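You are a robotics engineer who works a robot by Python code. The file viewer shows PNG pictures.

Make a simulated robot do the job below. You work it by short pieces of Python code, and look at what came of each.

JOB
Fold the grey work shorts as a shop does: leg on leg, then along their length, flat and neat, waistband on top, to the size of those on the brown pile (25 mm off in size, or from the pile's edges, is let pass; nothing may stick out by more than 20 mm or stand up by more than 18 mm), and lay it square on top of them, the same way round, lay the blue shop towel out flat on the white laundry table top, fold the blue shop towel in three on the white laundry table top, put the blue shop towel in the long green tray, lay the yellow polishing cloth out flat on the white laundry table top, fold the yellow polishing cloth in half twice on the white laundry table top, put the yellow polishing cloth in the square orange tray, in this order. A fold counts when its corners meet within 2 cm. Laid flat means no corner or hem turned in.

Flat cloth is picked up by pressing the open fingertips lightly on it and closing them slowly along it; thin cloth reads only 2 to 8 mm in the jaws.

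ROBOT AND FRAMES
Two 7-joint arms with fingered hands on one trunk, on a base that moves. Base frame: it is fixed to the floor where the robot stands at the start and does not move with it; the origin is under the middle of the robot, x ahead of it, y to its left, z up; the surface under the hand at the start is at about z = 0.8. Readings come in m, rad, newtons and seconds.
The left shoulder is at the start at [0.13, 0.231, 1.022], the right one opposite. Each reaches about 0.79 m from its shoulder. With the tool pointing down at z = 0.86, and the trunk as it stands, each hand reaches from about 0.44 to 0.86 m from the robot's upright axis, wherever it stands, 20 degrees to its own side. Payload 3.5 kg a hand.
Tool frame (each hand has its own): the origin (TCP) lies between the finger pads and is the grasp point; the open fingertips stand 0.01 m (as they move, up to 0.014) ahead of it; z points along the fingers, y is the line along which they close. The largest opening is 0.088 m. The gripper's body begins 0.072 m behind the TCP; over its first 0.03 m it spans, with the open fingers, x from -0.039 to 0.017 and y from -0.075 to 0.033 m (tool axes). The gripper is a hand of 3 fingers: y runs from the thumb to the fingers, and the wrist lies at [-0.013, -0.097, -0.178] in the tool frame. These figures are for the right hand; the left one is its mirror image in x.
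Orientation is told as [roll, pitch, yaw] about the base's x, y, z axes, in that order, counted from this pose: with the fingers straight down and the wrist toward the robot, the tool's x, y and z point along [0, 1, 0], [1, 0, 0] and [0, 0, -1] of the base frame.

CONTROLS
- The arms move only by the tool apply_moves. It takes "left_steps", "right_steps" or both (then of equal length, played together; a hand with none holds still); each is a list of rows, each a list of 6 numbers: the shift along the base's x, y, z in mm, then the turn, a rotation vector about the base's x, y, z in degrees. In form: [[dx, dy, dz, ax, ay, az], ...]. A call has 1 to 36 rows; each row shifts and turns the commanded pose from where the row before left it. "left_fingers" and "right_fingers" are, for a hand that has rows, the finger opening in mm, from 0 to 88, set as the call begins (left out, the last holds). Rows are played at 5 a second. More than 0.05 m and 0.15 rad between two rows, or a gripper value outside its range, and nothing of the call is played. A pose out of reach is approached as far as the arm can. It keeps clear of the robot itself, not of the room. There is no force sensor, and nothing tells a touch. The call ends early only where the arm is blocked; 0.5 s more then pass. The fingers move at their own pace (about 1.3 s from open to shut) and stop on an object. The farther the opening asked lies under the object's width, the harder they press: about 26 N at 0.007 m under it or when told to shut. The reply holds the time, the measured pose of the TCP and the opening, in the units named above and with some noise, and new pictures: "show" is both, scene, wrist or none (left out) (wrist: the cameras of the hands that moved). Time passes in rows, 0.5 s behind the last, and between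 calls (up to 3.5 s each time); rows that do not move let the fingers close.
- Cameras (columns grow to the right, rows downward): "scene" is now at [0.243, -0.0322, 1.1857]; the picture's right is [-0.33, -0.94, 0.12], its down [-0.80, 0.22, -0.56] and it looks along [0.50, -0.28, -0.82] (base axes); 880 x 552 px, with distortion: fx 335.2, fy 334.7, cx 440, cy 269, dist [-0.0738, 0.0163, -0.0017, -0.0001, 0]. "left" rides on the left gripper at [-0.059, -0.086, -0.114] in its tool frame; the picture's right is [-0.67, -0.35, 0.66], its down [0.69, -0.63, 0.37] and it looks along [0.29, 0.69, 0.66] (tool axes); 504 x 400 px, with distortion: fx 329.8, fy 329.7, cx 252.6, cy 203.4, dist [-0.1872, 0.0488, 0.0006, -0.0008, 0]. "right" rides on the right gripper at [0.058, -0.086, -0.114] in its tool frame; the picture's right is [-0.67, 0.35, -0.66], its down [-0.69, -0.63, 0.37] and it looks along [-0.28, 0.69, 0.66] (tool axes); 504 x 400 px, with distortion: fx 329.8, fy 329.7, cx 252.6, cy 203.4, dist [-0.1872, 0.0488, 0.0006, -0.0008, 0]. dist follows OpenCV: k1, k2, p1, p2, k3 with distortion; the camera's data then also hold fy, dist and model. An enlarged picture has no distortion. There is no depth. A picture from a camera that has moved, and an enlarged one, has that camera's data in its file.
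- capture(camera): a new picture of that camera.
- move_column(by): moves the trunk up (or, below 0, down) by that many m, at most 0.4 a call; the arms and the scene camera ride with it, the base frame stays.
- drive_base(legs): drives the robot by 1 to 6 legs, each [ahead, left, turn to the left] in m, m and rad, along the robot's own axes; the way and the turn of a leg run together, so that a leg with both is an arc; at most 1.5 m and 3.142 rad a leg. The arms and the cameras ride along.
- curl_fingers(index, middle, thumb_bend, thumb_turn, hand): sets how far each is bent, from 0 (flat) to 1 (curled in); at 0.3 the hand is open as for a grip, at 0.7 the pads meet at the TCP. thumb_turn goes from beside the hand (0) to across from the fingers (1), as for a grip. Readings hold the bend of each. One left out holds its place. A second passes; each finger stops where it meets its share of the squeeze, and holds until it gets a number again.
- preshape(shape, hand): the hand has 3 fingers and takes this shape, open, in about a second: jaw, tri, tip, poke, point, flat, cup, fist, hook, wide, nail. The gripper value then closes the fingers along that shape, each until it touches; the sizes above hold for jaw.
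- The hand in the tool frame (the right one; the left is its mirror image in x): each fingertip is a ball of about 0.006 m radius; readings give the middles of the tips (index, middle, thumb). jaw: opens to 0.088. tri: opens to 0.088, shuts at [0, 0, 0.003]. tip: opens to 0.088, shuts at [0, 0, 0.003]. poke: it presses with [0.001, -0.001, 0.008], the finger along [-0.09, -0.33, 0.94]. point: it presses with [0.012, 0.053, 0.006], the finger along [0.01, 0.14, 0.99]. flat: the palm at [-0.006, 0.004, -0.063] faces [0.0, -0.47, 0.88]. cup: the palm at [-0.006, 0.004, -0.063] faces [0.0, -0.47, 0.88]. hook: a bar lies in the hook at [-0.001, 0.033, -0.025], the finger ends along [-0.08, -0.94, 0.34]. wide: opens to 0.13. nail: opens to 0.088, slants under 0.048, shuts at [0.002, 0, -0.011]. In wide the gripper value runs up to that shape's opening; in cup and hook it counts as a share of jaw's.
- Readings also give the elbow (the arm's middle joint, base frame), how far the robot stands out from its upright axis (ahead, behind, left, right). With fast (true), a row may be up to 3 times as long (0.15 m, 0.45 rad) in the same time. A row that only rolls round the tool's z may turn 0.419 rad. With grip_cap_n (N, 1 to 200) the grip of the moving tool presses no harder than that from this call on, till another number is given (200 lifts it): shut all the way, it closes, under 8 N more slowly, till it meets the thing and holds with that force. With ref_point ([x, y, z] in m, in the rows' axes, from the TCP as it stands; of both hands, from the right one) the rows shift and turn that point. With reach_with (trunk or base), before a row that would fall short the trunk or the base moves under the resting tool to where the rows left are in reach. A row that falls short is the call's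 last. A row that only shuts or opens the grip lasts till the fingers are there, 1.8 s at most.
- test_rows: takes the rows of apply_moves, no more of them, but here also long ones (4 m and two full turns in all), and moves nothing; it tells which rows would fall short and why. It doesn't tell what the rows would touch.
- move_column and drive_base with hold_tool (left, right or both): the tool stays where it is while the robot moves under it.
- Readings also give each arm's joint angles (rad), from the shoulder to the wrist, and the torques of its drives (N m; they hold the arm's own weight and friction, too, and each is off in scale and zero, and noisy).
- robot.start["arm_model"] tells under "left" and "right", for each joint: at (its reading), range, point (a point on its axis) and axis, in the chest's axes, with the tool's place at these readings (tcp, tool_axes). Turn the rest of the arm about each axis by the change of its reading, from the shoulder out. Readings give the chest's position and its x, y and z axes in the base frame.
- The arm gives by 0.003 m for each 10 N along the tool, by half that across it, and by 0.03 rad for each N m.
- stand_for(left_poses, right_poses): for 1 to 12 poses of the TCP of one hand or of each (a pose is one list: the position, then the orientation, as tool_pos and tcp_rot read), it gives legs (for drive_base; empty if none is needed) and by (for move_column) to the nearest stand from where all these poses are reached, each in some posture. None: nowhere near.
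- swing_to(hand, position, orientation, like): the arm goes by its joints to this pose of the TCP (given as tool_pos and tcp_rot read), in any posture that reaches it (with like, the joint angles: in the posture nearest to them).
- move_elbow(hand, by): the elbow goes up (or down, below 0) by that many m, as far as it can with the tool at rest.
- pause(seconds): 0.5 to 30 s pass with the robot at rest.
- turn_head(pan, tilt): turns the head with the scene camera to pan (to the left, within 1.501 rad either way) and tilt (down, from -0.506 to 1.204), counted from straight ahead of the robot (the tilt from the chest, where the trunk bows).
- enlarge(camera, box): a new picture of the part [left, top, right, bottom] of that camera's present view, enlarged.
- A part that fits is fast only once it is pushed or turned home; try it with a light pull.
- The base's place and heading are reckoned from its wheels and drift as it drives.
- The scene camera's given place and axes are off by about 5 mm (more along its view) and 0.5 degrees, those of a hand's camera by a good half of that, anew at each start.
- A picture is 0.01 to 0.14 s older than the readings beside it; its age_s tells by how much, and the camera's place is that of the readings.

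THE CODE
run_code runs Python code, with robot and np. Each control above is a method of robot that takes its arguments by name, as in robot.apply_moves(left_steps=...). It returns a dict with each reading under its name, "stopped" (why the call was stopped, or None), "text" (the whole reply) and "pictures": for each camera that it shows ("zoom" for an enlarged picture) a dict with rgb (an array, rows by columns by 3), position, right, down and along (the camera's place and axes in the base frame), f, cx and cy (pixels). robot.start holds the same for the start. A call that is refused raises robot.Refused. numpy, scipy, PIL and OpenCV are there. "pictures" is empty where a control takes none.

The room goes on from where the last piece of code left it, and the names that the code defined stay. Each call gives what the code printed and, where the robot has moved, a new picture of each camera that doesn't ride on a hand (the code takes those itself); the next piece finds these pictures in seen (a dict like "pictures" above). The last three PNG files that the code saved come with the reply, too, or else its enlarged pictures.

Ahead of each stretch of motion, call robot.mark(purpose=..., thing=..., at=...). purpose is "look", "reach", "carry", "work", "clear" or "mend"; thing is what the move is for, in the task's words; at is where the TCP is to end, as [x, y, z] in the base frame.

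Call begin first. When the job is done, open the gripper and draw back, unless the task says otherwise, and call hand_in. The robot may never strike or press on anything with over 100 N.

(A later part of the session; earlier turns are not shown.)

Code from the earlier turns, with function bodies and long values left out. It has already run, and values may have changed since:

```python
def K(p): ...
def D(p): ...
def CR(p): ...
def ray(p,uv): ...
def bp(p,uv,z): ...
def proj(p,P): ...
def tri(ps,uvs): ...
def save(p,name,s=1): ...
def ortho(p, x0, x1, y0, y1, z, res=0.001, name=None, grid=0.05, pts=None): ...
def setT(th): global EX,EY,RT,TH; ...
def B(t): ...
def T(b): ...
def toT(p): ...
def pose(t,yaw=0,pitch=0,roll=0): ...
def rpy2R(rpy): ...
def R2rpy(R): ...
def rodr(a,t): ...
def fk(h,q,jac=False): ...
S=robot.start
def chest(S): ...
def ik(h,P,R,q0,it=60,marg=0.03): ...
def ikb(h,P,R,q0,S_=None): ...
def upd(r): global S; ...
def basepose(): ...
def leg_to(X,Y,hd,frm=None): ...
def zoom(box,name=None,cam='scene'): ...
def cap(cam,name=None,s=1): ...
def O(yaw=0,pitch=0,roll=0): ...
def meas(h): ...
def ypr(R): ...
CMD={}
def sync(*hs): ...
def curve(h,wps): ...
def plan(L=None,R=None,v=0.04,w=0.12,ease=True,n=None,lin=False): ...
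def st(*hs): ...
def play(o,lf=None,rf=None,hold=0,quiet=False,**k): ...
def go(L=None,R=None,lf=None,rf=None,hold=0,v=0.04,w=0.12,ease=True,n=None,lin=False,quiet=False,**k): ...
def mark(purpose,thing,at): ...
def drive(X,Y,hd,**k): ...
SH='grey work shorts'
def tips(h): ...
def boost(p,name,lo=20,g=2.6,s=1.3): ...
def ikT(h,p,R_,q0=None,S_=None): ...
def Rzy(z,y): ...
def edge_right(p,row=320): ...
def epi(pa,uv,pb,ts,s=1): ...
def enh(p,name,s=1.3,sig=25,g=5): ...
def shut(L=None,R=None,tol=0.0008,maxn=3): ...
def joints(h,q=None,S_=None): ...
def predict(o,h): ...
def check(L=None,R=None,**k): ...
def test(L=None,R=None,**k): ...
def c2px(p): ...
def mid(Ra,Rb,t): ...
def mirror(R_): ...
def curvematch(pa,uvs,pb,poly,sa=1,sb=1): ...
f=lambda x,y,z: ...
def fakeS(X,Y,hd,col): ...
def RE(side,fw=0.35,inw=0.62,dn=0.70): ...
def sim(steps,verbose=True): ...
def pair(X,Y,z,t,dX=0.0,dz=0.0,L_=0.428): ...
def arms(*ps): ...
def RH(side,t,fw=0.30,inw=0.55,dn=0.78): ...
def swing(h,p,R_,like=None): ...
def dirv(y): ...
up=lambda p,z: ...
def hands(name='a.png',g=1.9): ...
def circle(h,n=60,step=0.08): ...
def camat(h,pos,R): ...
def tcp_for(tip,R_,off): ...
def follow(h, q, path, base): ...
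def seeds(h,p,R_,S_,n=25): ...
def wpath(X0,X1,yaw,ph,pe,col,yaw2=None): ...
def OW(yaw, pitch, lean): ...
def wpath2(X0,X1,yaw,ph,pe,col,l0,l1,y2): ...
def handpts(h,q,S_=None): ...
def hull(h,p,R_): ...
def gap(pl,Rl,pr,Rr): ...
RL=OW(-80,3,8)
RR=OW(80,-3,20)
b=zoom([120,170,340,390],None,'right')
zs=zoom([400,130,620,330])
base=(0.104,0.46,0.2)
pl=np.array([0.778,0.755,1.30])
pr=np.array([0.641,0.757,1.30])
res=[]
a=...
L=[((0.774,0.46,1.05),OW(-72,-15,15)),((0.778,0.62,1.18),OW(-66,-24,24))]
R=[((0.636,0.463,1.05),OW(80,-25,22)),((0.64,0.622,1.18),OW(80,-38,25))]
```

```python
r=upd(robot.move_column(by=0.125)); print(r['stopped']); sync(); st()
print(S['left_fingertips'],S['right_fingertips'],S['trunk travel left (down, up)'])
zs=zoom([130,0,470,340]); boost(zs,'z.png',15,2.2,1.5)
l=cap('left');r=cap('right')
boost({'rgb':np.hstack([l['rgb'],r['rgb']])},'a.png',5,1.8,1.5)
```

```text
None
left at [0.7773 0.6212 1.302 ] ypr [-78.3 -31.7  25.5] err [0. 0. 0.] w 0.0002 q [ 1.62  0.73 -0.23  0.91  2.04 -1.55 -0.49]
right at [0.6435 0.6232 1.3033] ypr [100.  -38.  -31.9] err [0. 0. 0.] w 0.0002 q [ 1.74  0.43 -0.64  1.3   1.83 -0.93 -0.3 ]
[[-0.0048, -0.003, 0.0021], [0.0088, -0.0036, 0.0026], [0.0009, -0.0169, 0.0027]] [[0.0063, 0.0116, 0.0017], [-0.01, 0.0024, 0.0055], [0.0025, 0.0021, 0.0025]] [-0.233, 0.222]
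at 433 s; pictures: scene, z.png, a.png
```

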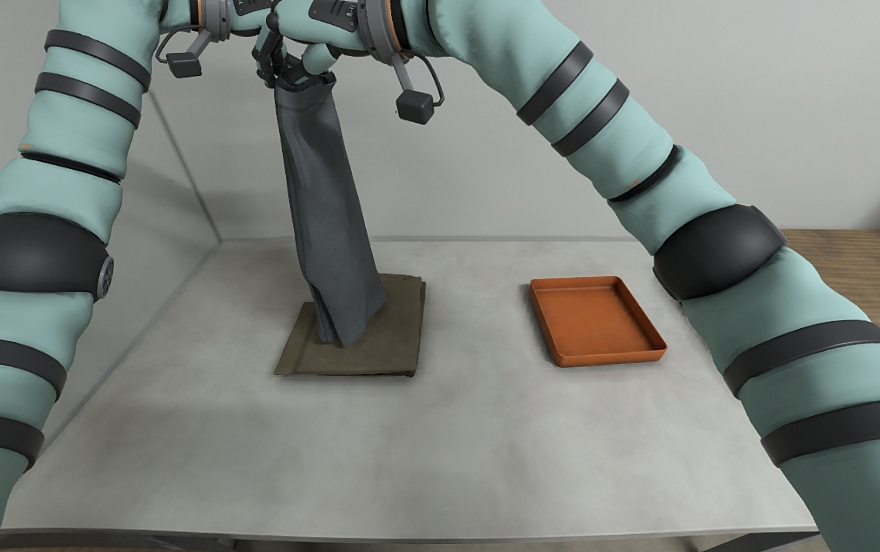

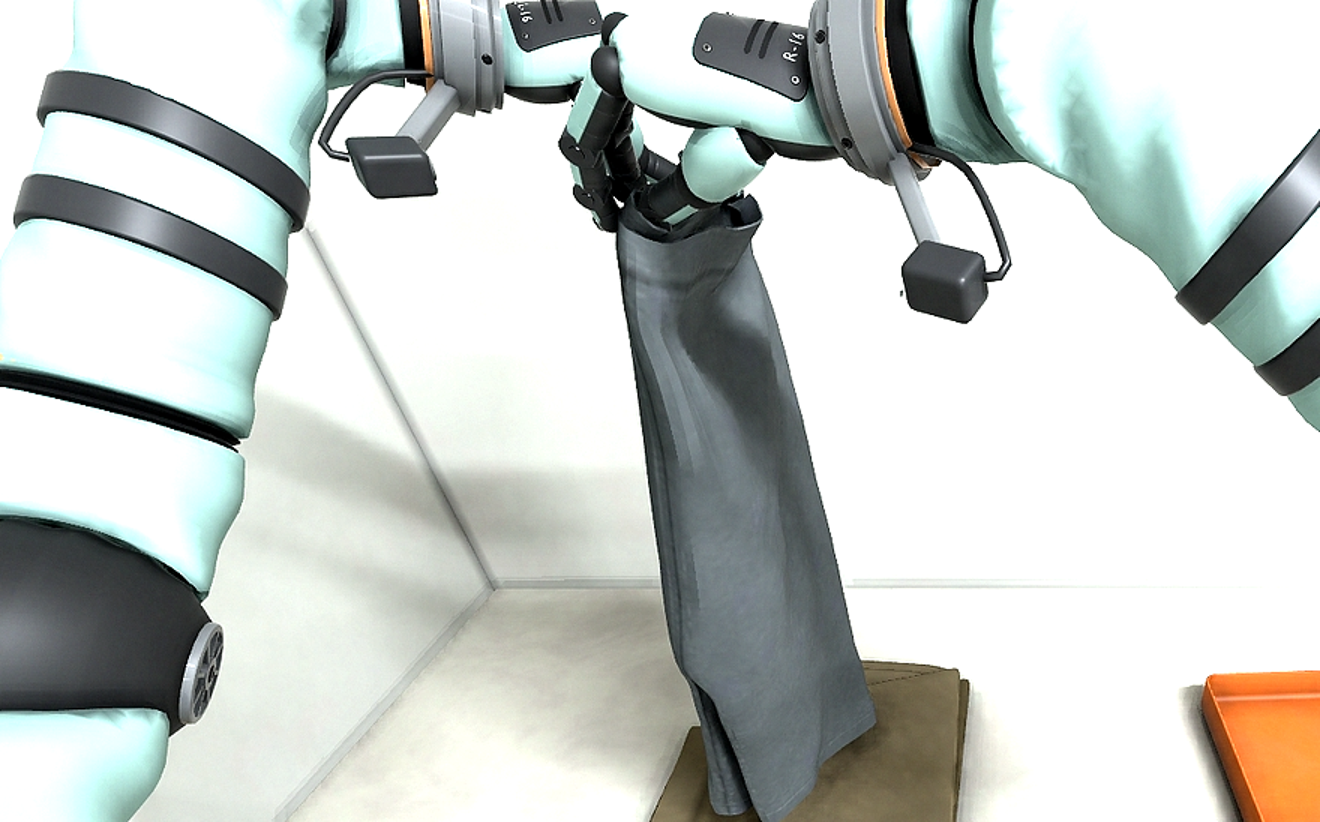

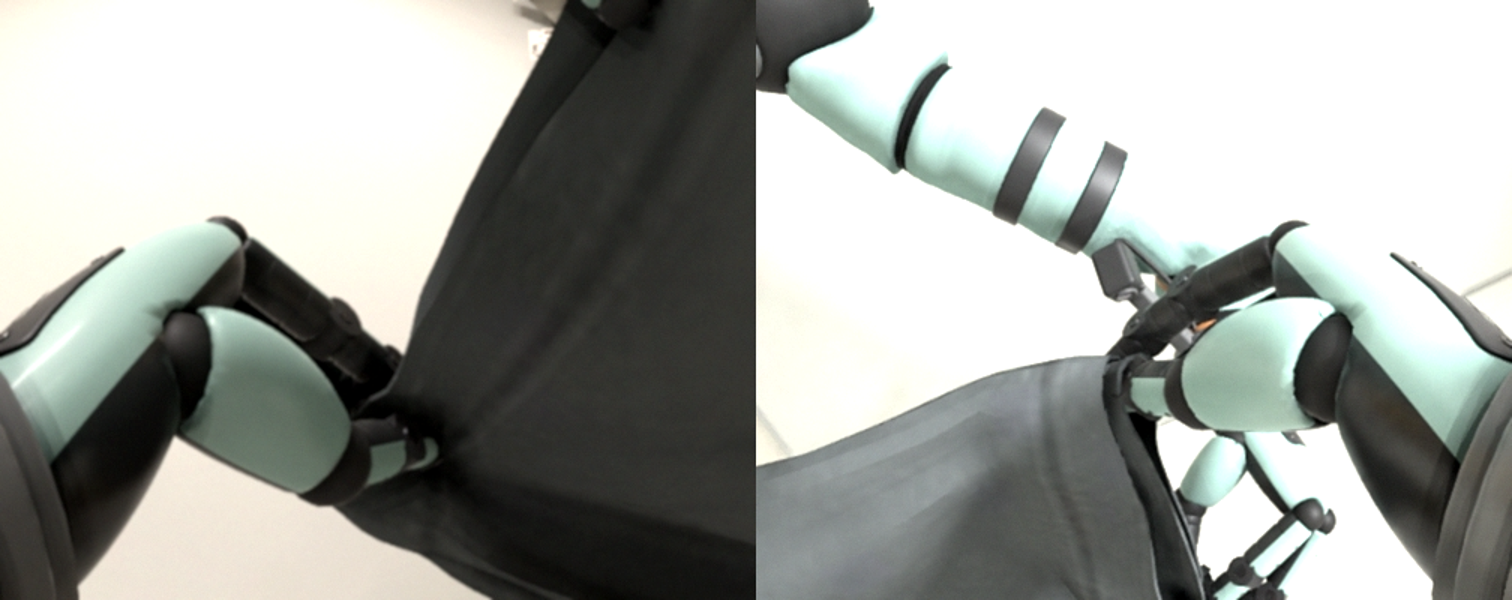

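```python
L=[((0.778,0.755,1.30),OW(-62,-25,28))]; R=[((0.643,0.757,1.30),OW(80,-42,26))]
if check(L,R,n=11):
    mark('carry',SH,(0.778,0.755,1.30))
    go(L,R,n=11)
    zs=zoom([180,220,400,390]); boost(zs,'z.png',15,2.2,1.3)
    l=cap('left');r=cap('right')
    boost({'rgb':np.hstack([l['rgb'],r['rgb']])},'a.png',5,1.8,1.5)
```

```text
left model ok True min elbow [0.446 0.826 1.204] min wrist z 1.363 q_end [ 1.58  0.88 -0.1   0.71  2.16 -1.66 -0.72]
right model ok True min elbow [0.477 0.231 1.204] min wrist z 1.346 q_end [ 1.91  0.03 -0.6   0.77  1.81 -0.76 -0.64]
11 rows: every row is in reach
left at [0.7769 0.7571 1.3   ] ypr [-77.5 -35.   30.4] err [-1.1  2.1  0. ] w 0.0002 q [ 1.57  0.89 -0.08  0.74  2.16 -1.68 -0.69]
right at [0.6416 0.7571 1.3003] ypr [103.6 -40.7 -35. ] err [-1.4  0.1  0.3] w 0.0002 q [ 1.91  0.04 -0.6   0.8   1.78 -0.77 -0.61]
at 439 s; pictures: scene, z.png, a.png
```

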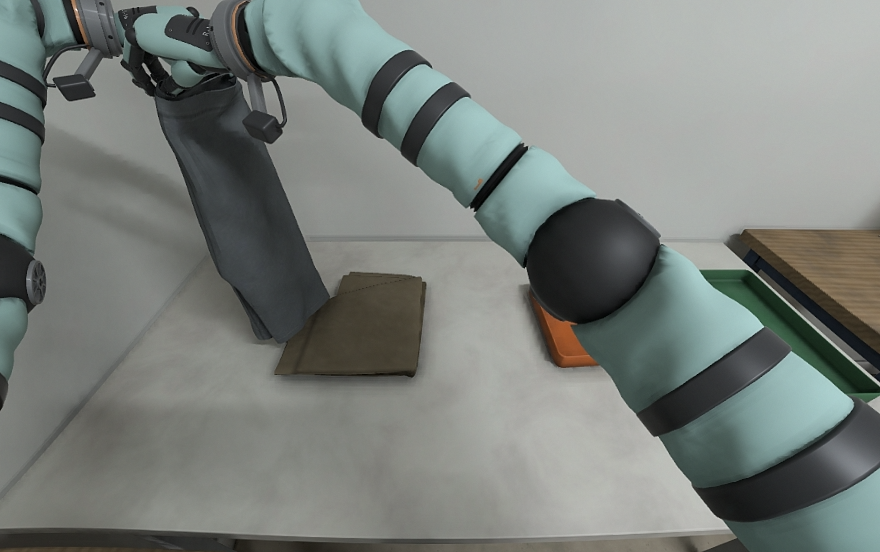

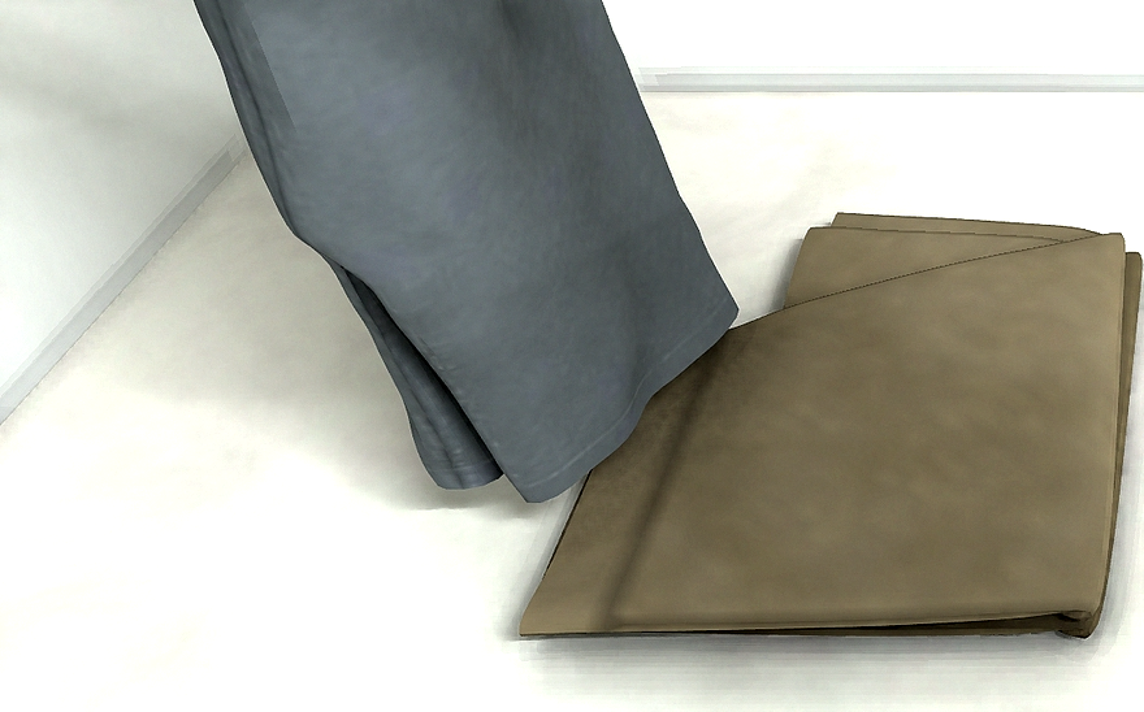

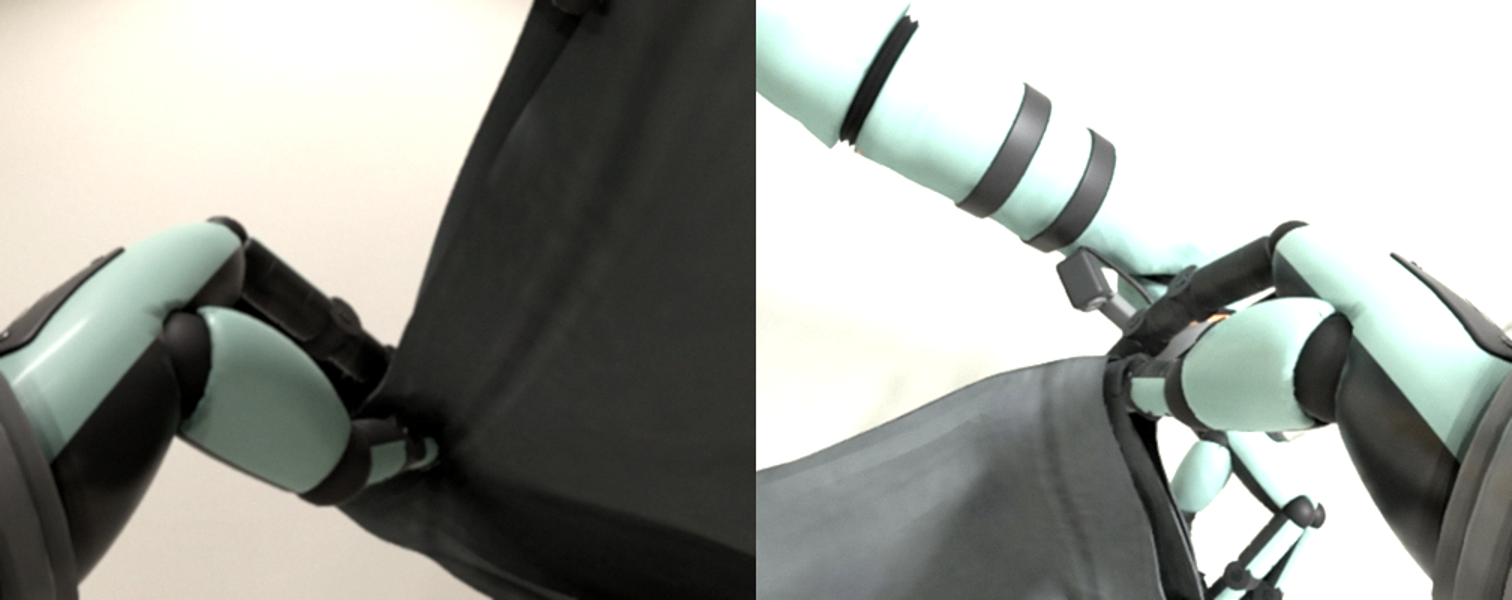

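```python
for n,u in [('I1',(527,501)),('I2',(440,487)),('mid',(640,410)),('H1?',(738,313)),('crotch',(295,235))]:
    print(n,[bp(zs,np.array(u)/1.3,z_).round(3) for z_ in ((0.83,0.85,0.87) if n!='crotch' else (1.0,1.03,1.06))])
for n,u in [('pile nl',(521,632)),('pile nr',(1090,620)),('pile fr',(1122,236)),('pile hem',(836,213)),('pile hem2',(808,229)),('pile low r',(1140,254))]:
    print(n,[bp(zs,np.array(u)/1.3,z_).round(3) for z_ in (0.81,0.82)])
upd(robot.pause(seconds=2.0))
zs2=zoom([180,220,400,390]); boost(zs2,'z.png',15,2.2,1.3)
```

```text
I1 [array([0.682, 0.8  , 0.83 ]), array([0.667, 0.788, 0.85 ]), array([0.651, 0.775, 0.87 ])]
I2 [array([0.691, 0.848, 0.83 ]), array([0.675, 0.833, 0.85 ]), array([0.659, 0.819, 0.87 ])]
mid [array([0.743, 0.763, 0.83 ]), array([0.725, 0.752, 0.85 ]), array([0.707, 0.741, 0.87 ])]
H1? [array([0.818, 0.731, 0.83 ]), array([0.797, 0.721, 0.85 ]), array([0.776, 0.711, 0.87 ])]
crotch [array([0.689, 0.847, 1.   ]), array([0.654, 0.816, 1.03 ]), array([0.62 , 0.785, 1.06 ])]
pile nl [array([0.621, 0.785, 0.81 ]), array([0.615, 0.78 , 0.82 ])]
pile nr [array([0.629, 0.516, 0.81 ]), array([0.622, 0.515, 0.82 ])]
pile fr [array([0.91 , 0.514, 0.81 ]), array([0.899, 0.513, 0.82 ])]
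pile hem [array([0.932, 0.702, 0.81 ]), array([0.92 , 0.698, 0.82 ])]
pile hem2 [array([0.916, 0.717, 0.81 ]), array([0.904, 0.712, 0.82 ])]
pile low r [array([0.893, 0.502, 0.81 ]), array([0.882, 0.501, 0.82 ])]
at 442 s; pictures: scene, z.png
```

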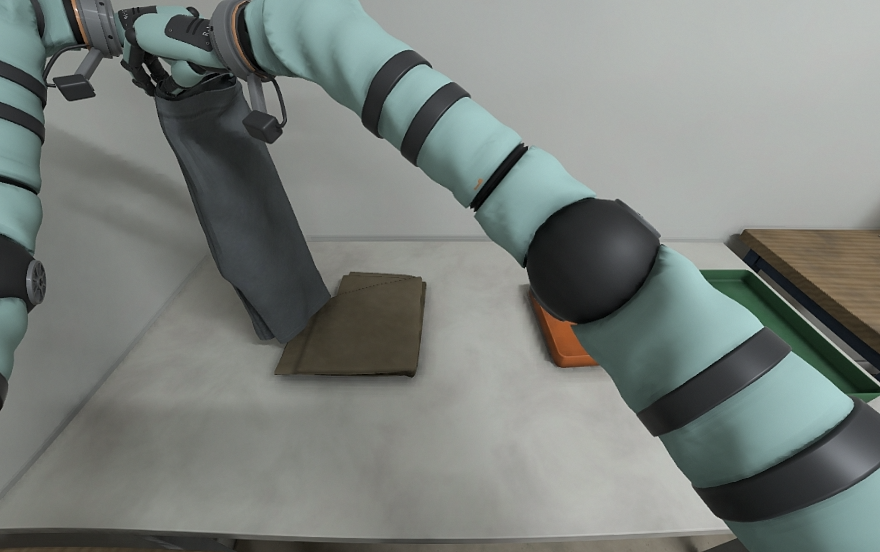

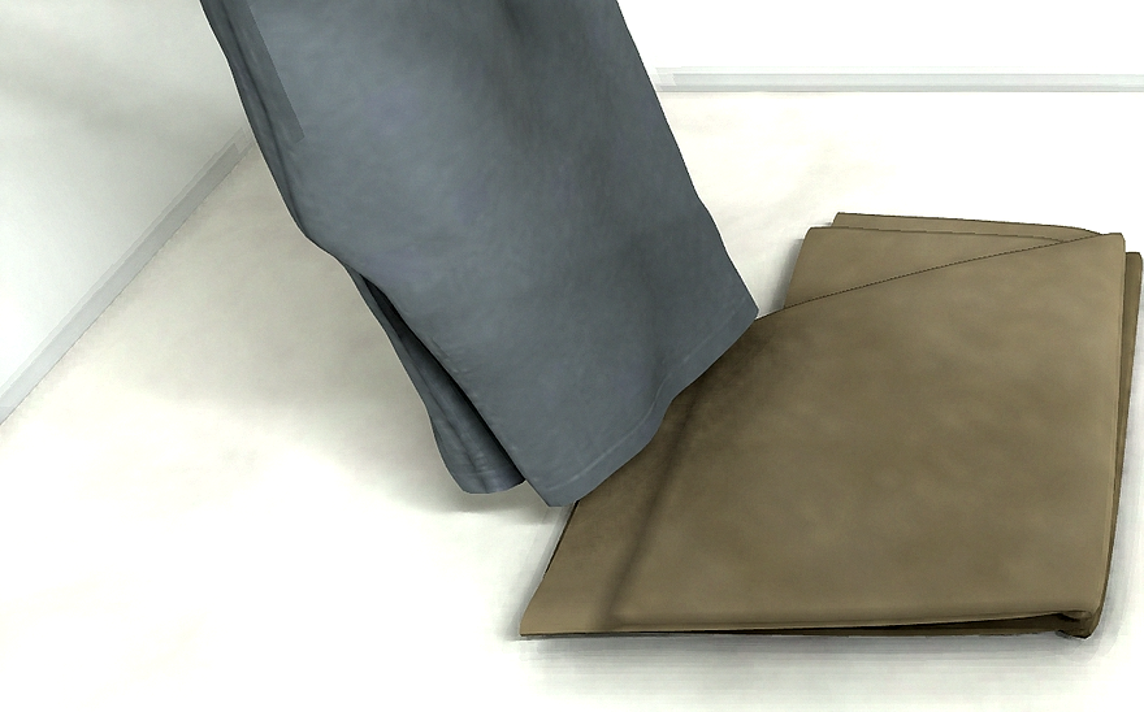

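```python
L=[((0.778,0.715,1.268),OW(-63,-25,27)),((0.778,0.65,1.225),OW(-65,-24,25)),((0.778,0.58,1.17),OW(-68,-22,22))]
R=[((0.643,0.717,1.268),OW(80,-40,26)),((0.643,0.652,1.225),OW(80,-37,25)),((0.643,0.582,1.17),OW(80,-33,24))]
print([round(gap(a[0],a[1],b_[0],b_[1]),3) for a,b_ in zip(L,R)])
if check(L,R,v=0.025):
    mark('work',SH,(0.778,0.58,1.17))
    go(L,R,v=0.025)
    zs=zoom([220,190,460,390]); boost(zs,'z.png',15,2.2,1.3)
    l=cap('left');r=cap('right')
    boost({'rgb':np.hstack([l['rgb'],r['rgb']])},'a.png',5,1.8,1.5)
```

```text
[np.float64(0.03), np.float64(0.027), np.float64(0.027)]
left model ok True min elbow [0.456 0.8   1.115] min wrist z 1.252 q_end [ 1.34  0.64 -0.26  1.15  1.89 -1.39 -0.52]
right model ok True min elbow [0.471 0.175 1.123] min wrist z 1.237 q_end [ 1.44  0.53 -0.72  1.58  1.67 -0.85 -0.27]
10 rows: every row is in reach
left at [0.7751 0.579  1.1726] ypr [-77.8 -28.4  23.3] err [-2.9 -1.   2.6] w 0.0002 q [ 1.33  0.65 -0.26  1.2   1.89 -1.39 -0.49]
right at [0.64   0.582  1.1704] ypr [ 95.8 -33.9 -28.9] err [-3.   0.   0.4] w 0.0002 q [ 1.45  0.55 -0.74  1.61  1.64 -0.83 -0.23]
at 445 s; pictures: scene, z.png, a.png
```

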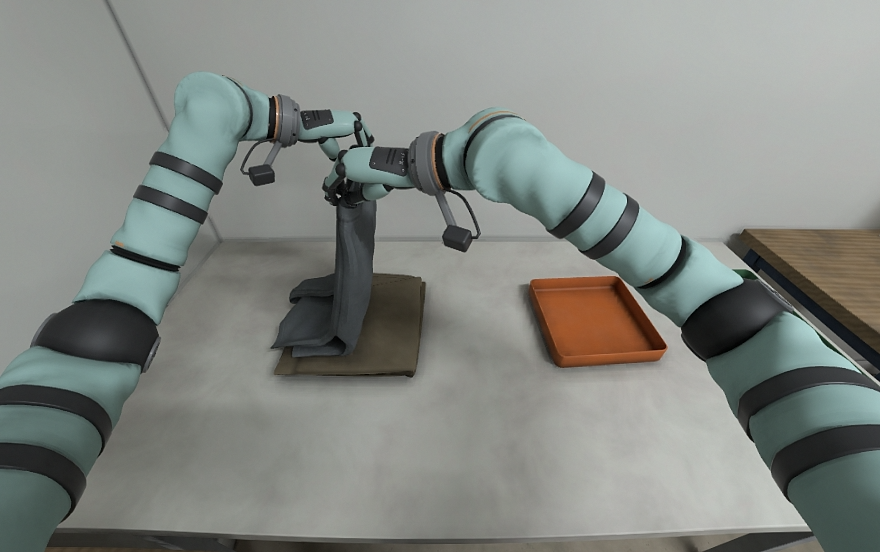

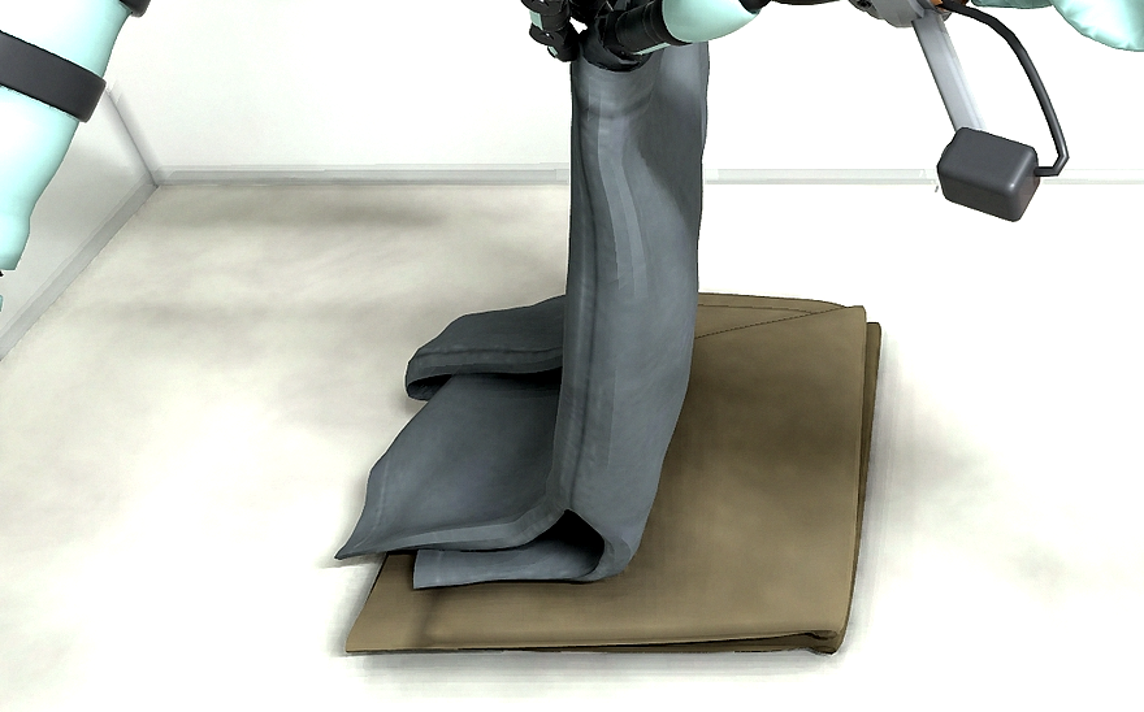

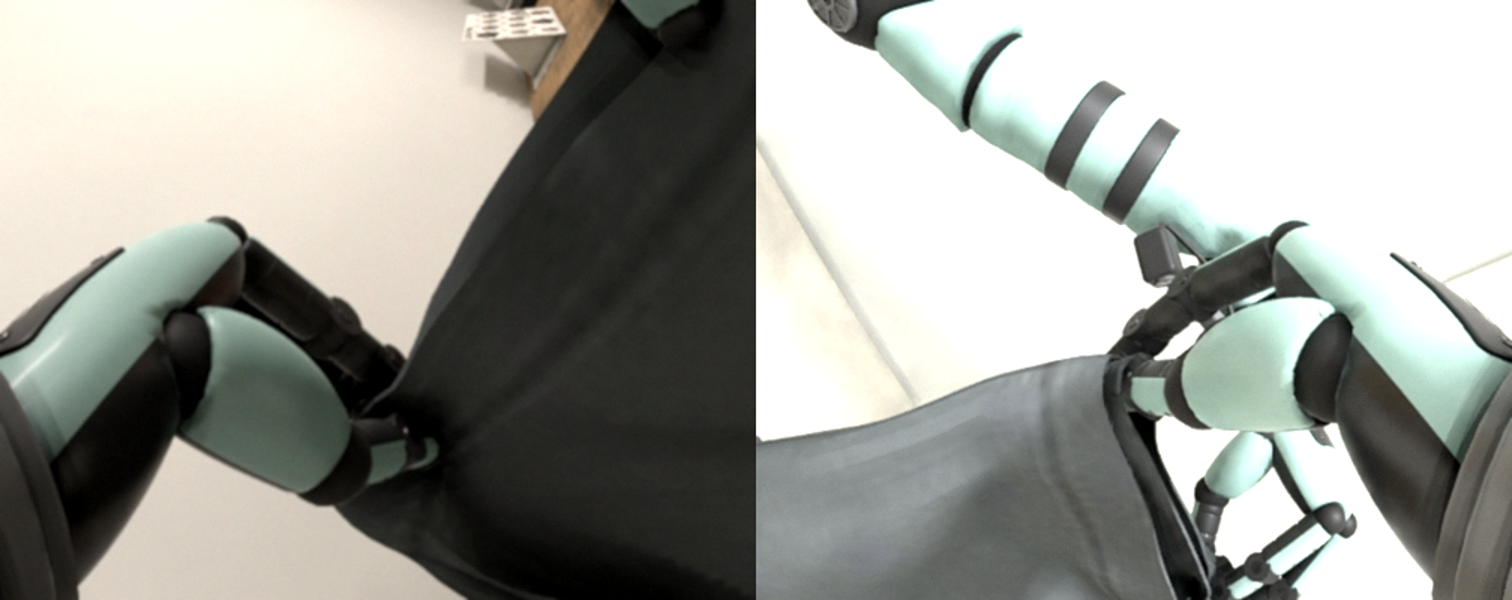

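```python
mark('work',SH,(0.778,0.58,1.17))
r=upd(robot.move_column(by=-0.125,hold_tool='both')); print(r['stopped']); st(); print(T(S['left_elbow']),T(S['right_elbow']),S['trunk travel left (down, up)'])
L=[((0.778,0.49,1.075),OW(-72,-16,16)),((0.778,0.40,0.975),OW(-76,-12,14)),((0.778,0.34,0.885),OW(-78,-10,14))]
R=[((0.643,0.492,1.075),OW(80,-27,23)),((0.643,0.402,0.975),OW(80,-20,23)),((0.643,0.342,0.885),OW(80,-12,23))]
print([round(gap(a[0],a[1],b_[0],b_[1]),3) for a,b_ in zip(L,R)])
print(check(L,R,v=0.03))
```

```text
None
left at [0.7755 0.5789 1.1736] ypr [-77.9 -28.7  23.5] err [-2.5 -1.1  3.6] w 0.0002 q [ 1.77  0.81 -0.26  1.22  2.01 -1.6  -0.18]
right at [0.6386 0.5825 1.1714] ypr [ 95.9 -33.9 -28.8] err [-4.4  0.5  1.4] w 0.0002 q [ 1.92  0.65 -0.66  1.61  1.78 -1.06  0.06]
[0.511  0.8058 1.0568] [0.5242 0.1846 1.0831] [-0.108, 0.347]
[np.float64(0.029), np.float64(0.028), np.float64(0.025)]
left model ok True min elbow [0.522 0.652 0.955] min wrist z 1.001 q_end [ 1.62  0.23 -0.61  0.97  1.56 -1.26 -0.32]
right model ok True min elbow [ 0.404 -0.01   0.95 ] min wrist z 0.992 q_end [ 1.07  1.19 -0.54  2.08  1.81 -1.   -0.32]
14 rows: every row is in reach
True
at 448 s; pictures: scene
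```

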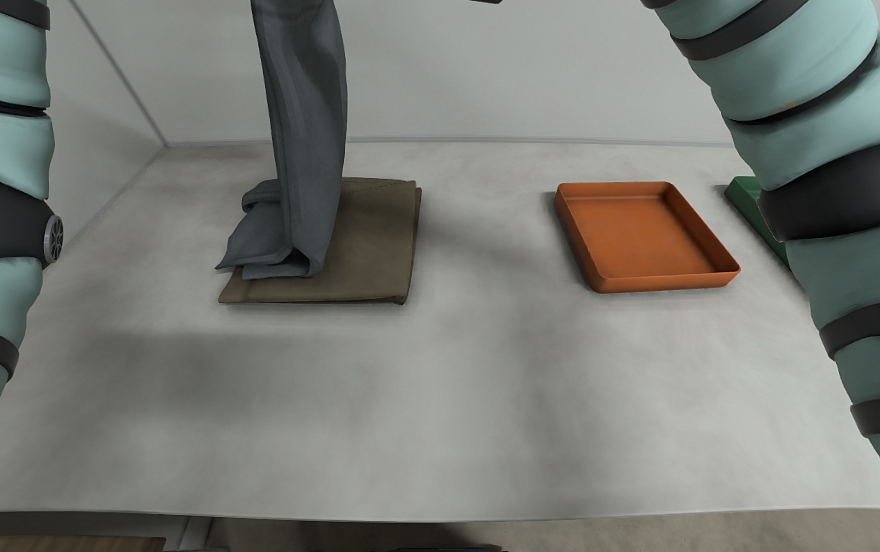

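```python
mark('work',SH,(0.778,0.34,0.885))
go(L,R,v=0.03)
print(T(S['left_elbow']),T(S['right_elbow']))
zs=zoom([190,130,560,330]); boost(zs,'z.png',15,2.2,1.3)
l=cap('left');r=cap('right')
boost({'rgb':np.hstack([l['rgb'],r['rgb']])},'a.png',5,1.8,1.5)
```

```text
left at [0.7735 0.3378 0.8853] ypr [-80.6 -12.5  14. ] err [-4.5 -2.2  0.3] w 0.0002 q [ 1.61  0.25 -0.62  1.03  1.54 -1.27 -0.26]
right at [0.6393 0.3368 0.8854] ypr [ 85.5 -15.1 -23.8] err [-3.7 -5.2  0.4] w 0.0002 q [ 1.06  1.22 -0.54  2.11  1.8  -0.98 -0.3 ]
[0.5201 0.6567 0.9513] [ 0.3942 -0.0172  0.9545]
at 451 s; pictures: scene, z.png, a.png
```

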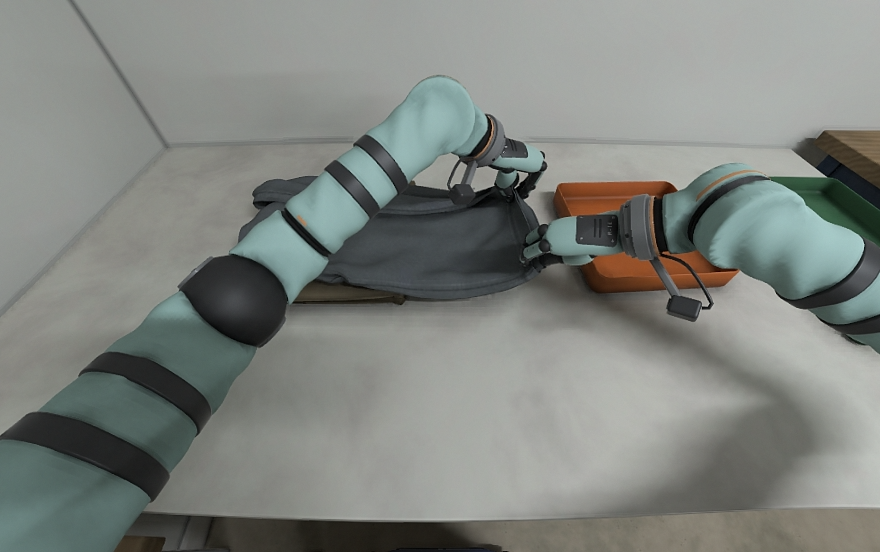

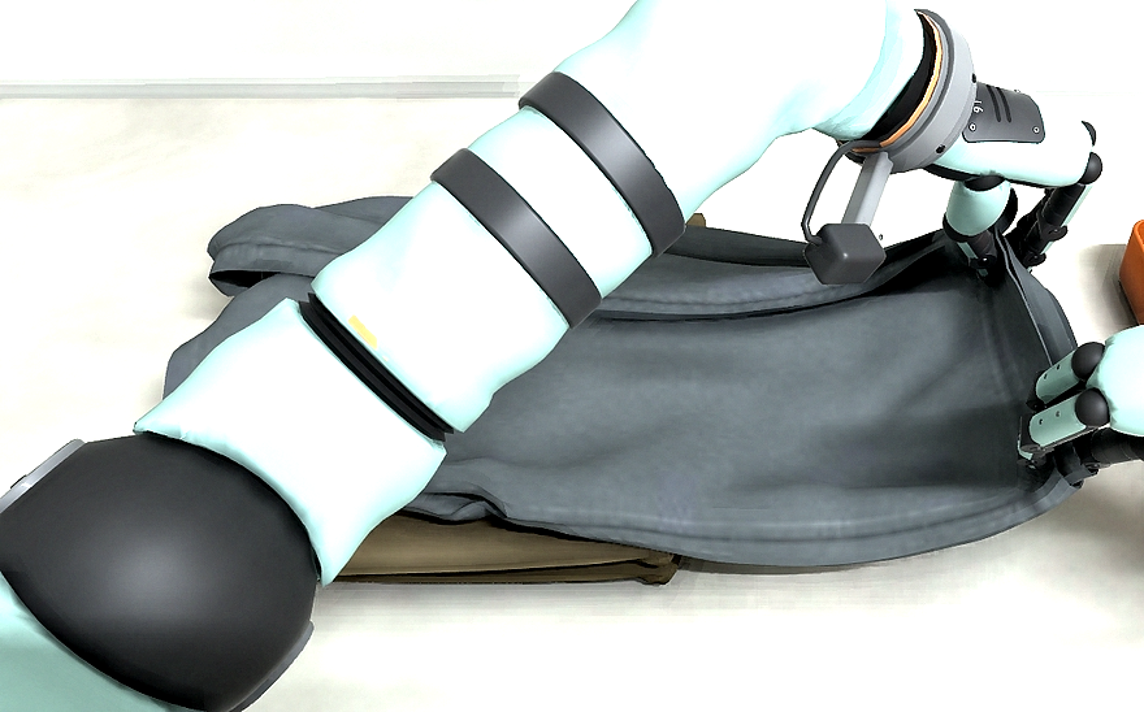

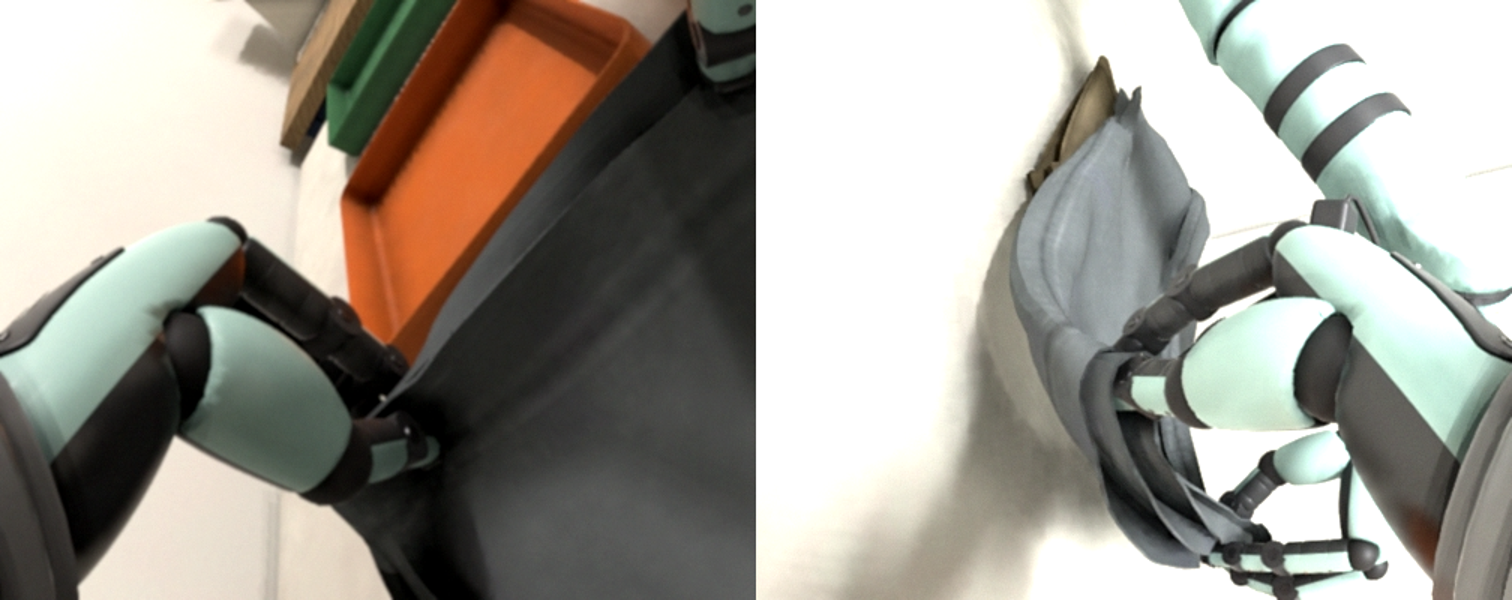

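```python
L=[((0.775,0.328,0.85),OW(-78,-10,12)),((0.772,0.325,0.826),OW(-78,-10,12))]
R=[((0.64,0.332,0.85),OW(80,-6,23)),((0.637,0.33,0.83),OW(80,-3,23))]
print([round(gap(a[0],a[1],b_[0],b_[1]),3) for a,b_ in zip(L,R)])
if check(L,R,v=0.02):
    go(L,R,v=0.02)
    mark('clear',SH,(0.775,0.33,0.89))
    go(L=[CMD['left']],lf=36,hold=2,quiet=True)
    print(tips('left'))
    L=[((0.774,0.325,0.875),OW(-78,-10,12)),((0.775,0.42,0.93),OW(-60,-12,8)),((0.74,0.58,0.94),O(-30,-18,0)),((0.70,0.70,0.93),O(-15,-22,0))]
    print(check(L,None,v=0.04))
```

```text
[np.float64(0.025), np.float64(0.022)]
left model ok True min elbow [0.512 0.638 0.93 ] min wrist z 0.943 q_end [ 1.55  0.17 -0.63  0.89  1.52 -1.17 -0.4 ]
right model ok True min elbow [ 0.404 -0.011  0.942] min wrist z 0.95 q_end [ 1.06  1.18 -0.66  2.11  1.61 -1.05 -0.17]
5 rows: every row is in reach
left at [0.7683 0.3216 0.8272] ypr [-80.4 -12.1  12.5] err [-3.7 -3.4  1.2] w 0.0002 q [ 1.54  0.18 -0.64  0.96  1.49 -1.17 -0.36]
right at [0.6351 0.3267 0.831 ] ypr [ 82.2  -6.7 -22.7] err [-1.9 -3.3  1. ] w 0.0002 q [ 1.05  1.2  -0.65  2.14  1.62 -1.05 -0.17]
STOPPED: stopped in row 1 (right hand): the arm was blocked; the commanded pose is now the measured one
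t: 453.7
left_tool_pos: [0.6511, -0.5223, 0.8266]
left_tcp_rot: [0.219, -0.212, -2.475]
left_width: 0.0369
left_shape: jaw
left_bend: [0.53, 0.54, 0.53, 1.0]
left_fingertips: [[-0.0057, 0.0236, 0.0031], [0.0088, 0.0232, 0.0028], [-0.0004, -0.0246, 0.0014]]
left_joint angles: [1.545, 0.182, -0.642, 0
left at [0.7702 0.3216 0.8266] ypr [-80.4 -12.1  12.5] err [0. 0. 0.] w 0.0369 q [ 1.54  0.18 -0.64  0.95  1.49 -1.17 -0.36]
Traceback (most recent call last):
  File "code184", line 7, in <module>
    go(L=[CMD['left']],lf=36,hold=2,quiet=True)
    ~~^^^^^^^^^^^^^^^^^^^^^^^^^^^^^^^^^^^^^^^^^
  File "code12", line 62, in go
    return play(plan(L,R,v,w,ease,n,lin),lf,rf,hold,quiet,**k)
  File "code12", line 55, in play
    sync(*o.keys()); print(r['text'][:300]); st(*o.keys()); raise RuntimeError('stopped')
                                                            ^^^^^^^^^^^^^^^^^^^^^^^^^^^^^
RuntimeError: stopped
at 454 s; pictures: scene
```

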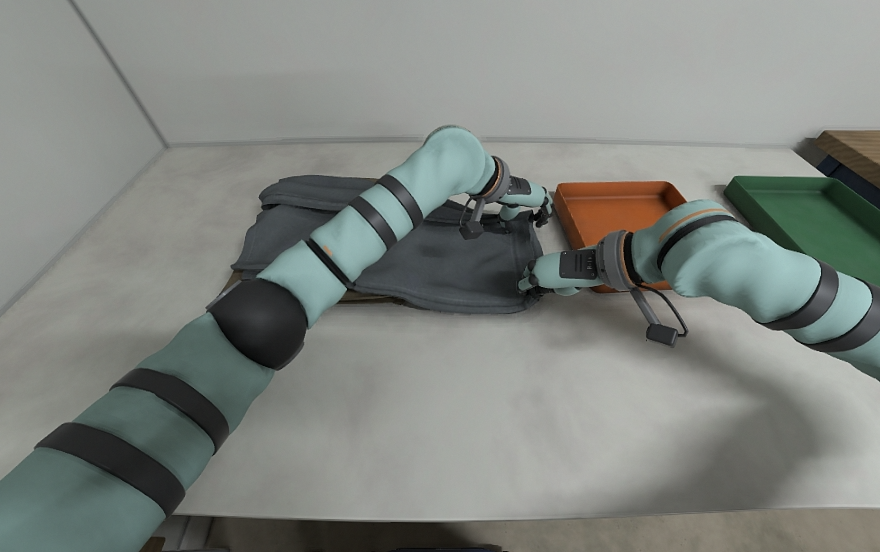

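```python
print(S['text'])
st()
print(joints('right').round(3)); print(joints('left').round(3))
zs=zoom([480,170,760,370]); boost(zs,'z.png',15,1.6,1.3)
l=cap('left');r=cap('right')
boost({'rgb':np.hstack([l['rgb'],r['rgb']])},'a.png',5,1.8,1.5)
```

```text
t: 453.7
left_tool_pos: [0.6511, -0.5223, 0.8266]
left_tcp_rot: [0.219, -0.212, -2.475]
left_width: 0.0369
left_shape: jaw
left_bend: [0.53, 0.54, 0.53, 1.0]
left_fingertips: [[-0.0057, 0.0236, 0.0031], [0.0088, 0.0232, 0.0028], [-0.0004, -0.0246, 0.0014]]
left_joint angles: [1.545, 0.182, -0.642, 0.949, 1.494, -1.173, -0.361]
left_joint torques: [16.48, 2.56, 2.98, 3.94, 0.23, 0.42, 0.26]
left_elbow: [0.8072, -0.1418, 0.9287]
right_tool_pos: [0.5901, -0.3978, 0.8298]
right_tcp_rot: [-0.395, -0.117, 0.361]
right_width: 0.0002
right_shape: jaw
right_bend: [0.63, 0.74, 0.7, 1.0]
right_fingertips: [[0.0063, 0.0143, 0.0014], [-0.0088, -0.0069, 0.0002], [0.0033, 0.0038, 0.0016]]
right_joint angles: [1.049, 1.204, -0.651, 2.145, 1.616, -1.047, -0.162]
right_joint torques: [9.53, 7.36, 6.49, 0.48, 0.05, 0.25, 0.09]
right_elbow: [0.1774, -0.3585, 0.9471]
left joints allow a turn about the tool's z of: [0.349, -1.745]
trunk travel left (down, up): [-0.109, 0.345]
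robot x, y, heading: [0.4534, 0.1286, -1.068]
stands out: [0.689, 0.254, 0.305, 0.548]
chest position: [0.4859, 0.0694, 1.0189]
chest axes: [[0.4572, -0.8327, -0.3124], [0.8767, 0.481, 0.0012], [0.1492, -0.2744, 0.95]]
head pan, tilt: [0.002, 0.552]
stopped in row 1 (right hand): the arm was blocked; the commanded pose is now the measured one
left at [0.7702 0.3216 0.8266] ypr [-80.4 -12.1  12.5] err [0. 0. 0.] w 0.0369 q [ 1.54  0.18 -0.64  0.95  1.49 -1.17 -0.36]
right at [0.6317 0.3277 0.8298] ypr [ 82.1  -6.7 -22.6] err [-5.3 -2.3 -0.2] w 0.0002 q [ 1.05  1.2  -0.65  2.14  1.62 -1.05 -0.16]
[[ 0.206  0.287  1.008]
 [ 0.225  0.223  1.012]
 [ 0.27   0.147  0.991]
 [ 0.399 -0.016  0.945]
 [ 0.467  0.051  0.956]
 [ 0.556  0.221  0.989]
 [ 0.578  0.255  0.953]]
[[0.205 0.633 1.008]
 [0.229 0.695 1.02 ]
 [0.313 0.686 0.987]
 [0.512 0.641 0.927]
 [0.591 0.587 0.933]
 [0.718 0.448 0.983]
 [0.734 0.409 0.948]]
at 454 s; pictures: z.png, a.png
```

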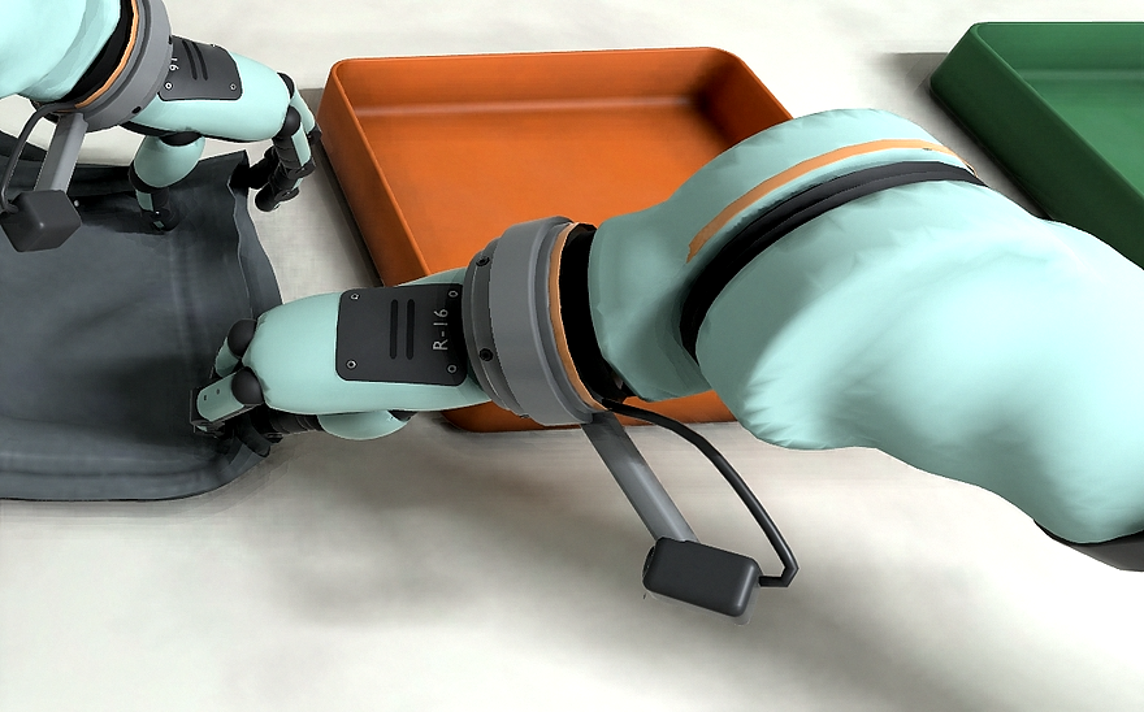

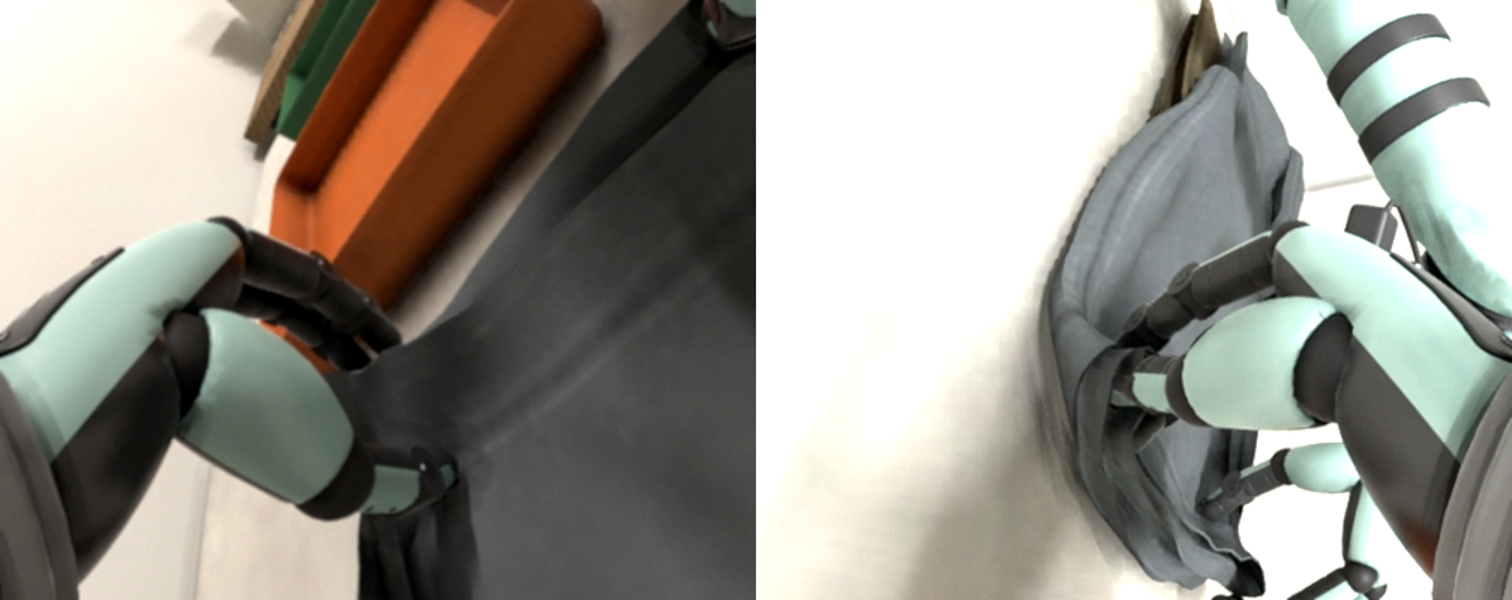

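```python
sync()
L=[((0.772,0.314,0.86),OW(-78,-10,12)),((0.775,0.36,0.92),OW(-72,-10,10)),((0.76,0.52,0.96),O(-40,-12,0)),((0.71,0.68,0.95),O(-15,-16,0))]
if check(L,None,v=[0.02,0.035,0.045,0.045]):
    mark('clear',SH,(0.71,0.68,0.95))
    go(L,v=[0.02,0.035,0.045,0.045])
    print(T(S['left_elbow']))
    zs=zoom([190,130,560,330]); boost(zs,'z.png',15,2.2,1.3)
    l=cap('left');r=cap('right')
    boost({'rgb':np.hstack([l['rgb'],r['rgb']])},'a.png',5,1.8,1.5)
    ps=cap('scene'); ortho(ps,0.53,1.0,0.22,0.87,0.838,0.0007,'o.png')
```

```text
left model ok True min elbow [0.512 0.637 0.928] min wrist z 0.944 q_end [ 1.16  1.18 -0.39  2.02  1.44 -1.56  1.14]
14 rows: every row is in reach
left at [0.7131 0.6793 0.9514] ypr [-15.1 -16.    0.3] err [ 3.1 -0.7  1.4] w 0.0366 q [ 1.18  1.19 -0.4   2.03  1.44 -1.55  1.14]
[0.4116 0.9317 0.9725]
at 458 s; pictures: scene, z.png, a.png, o.png
```

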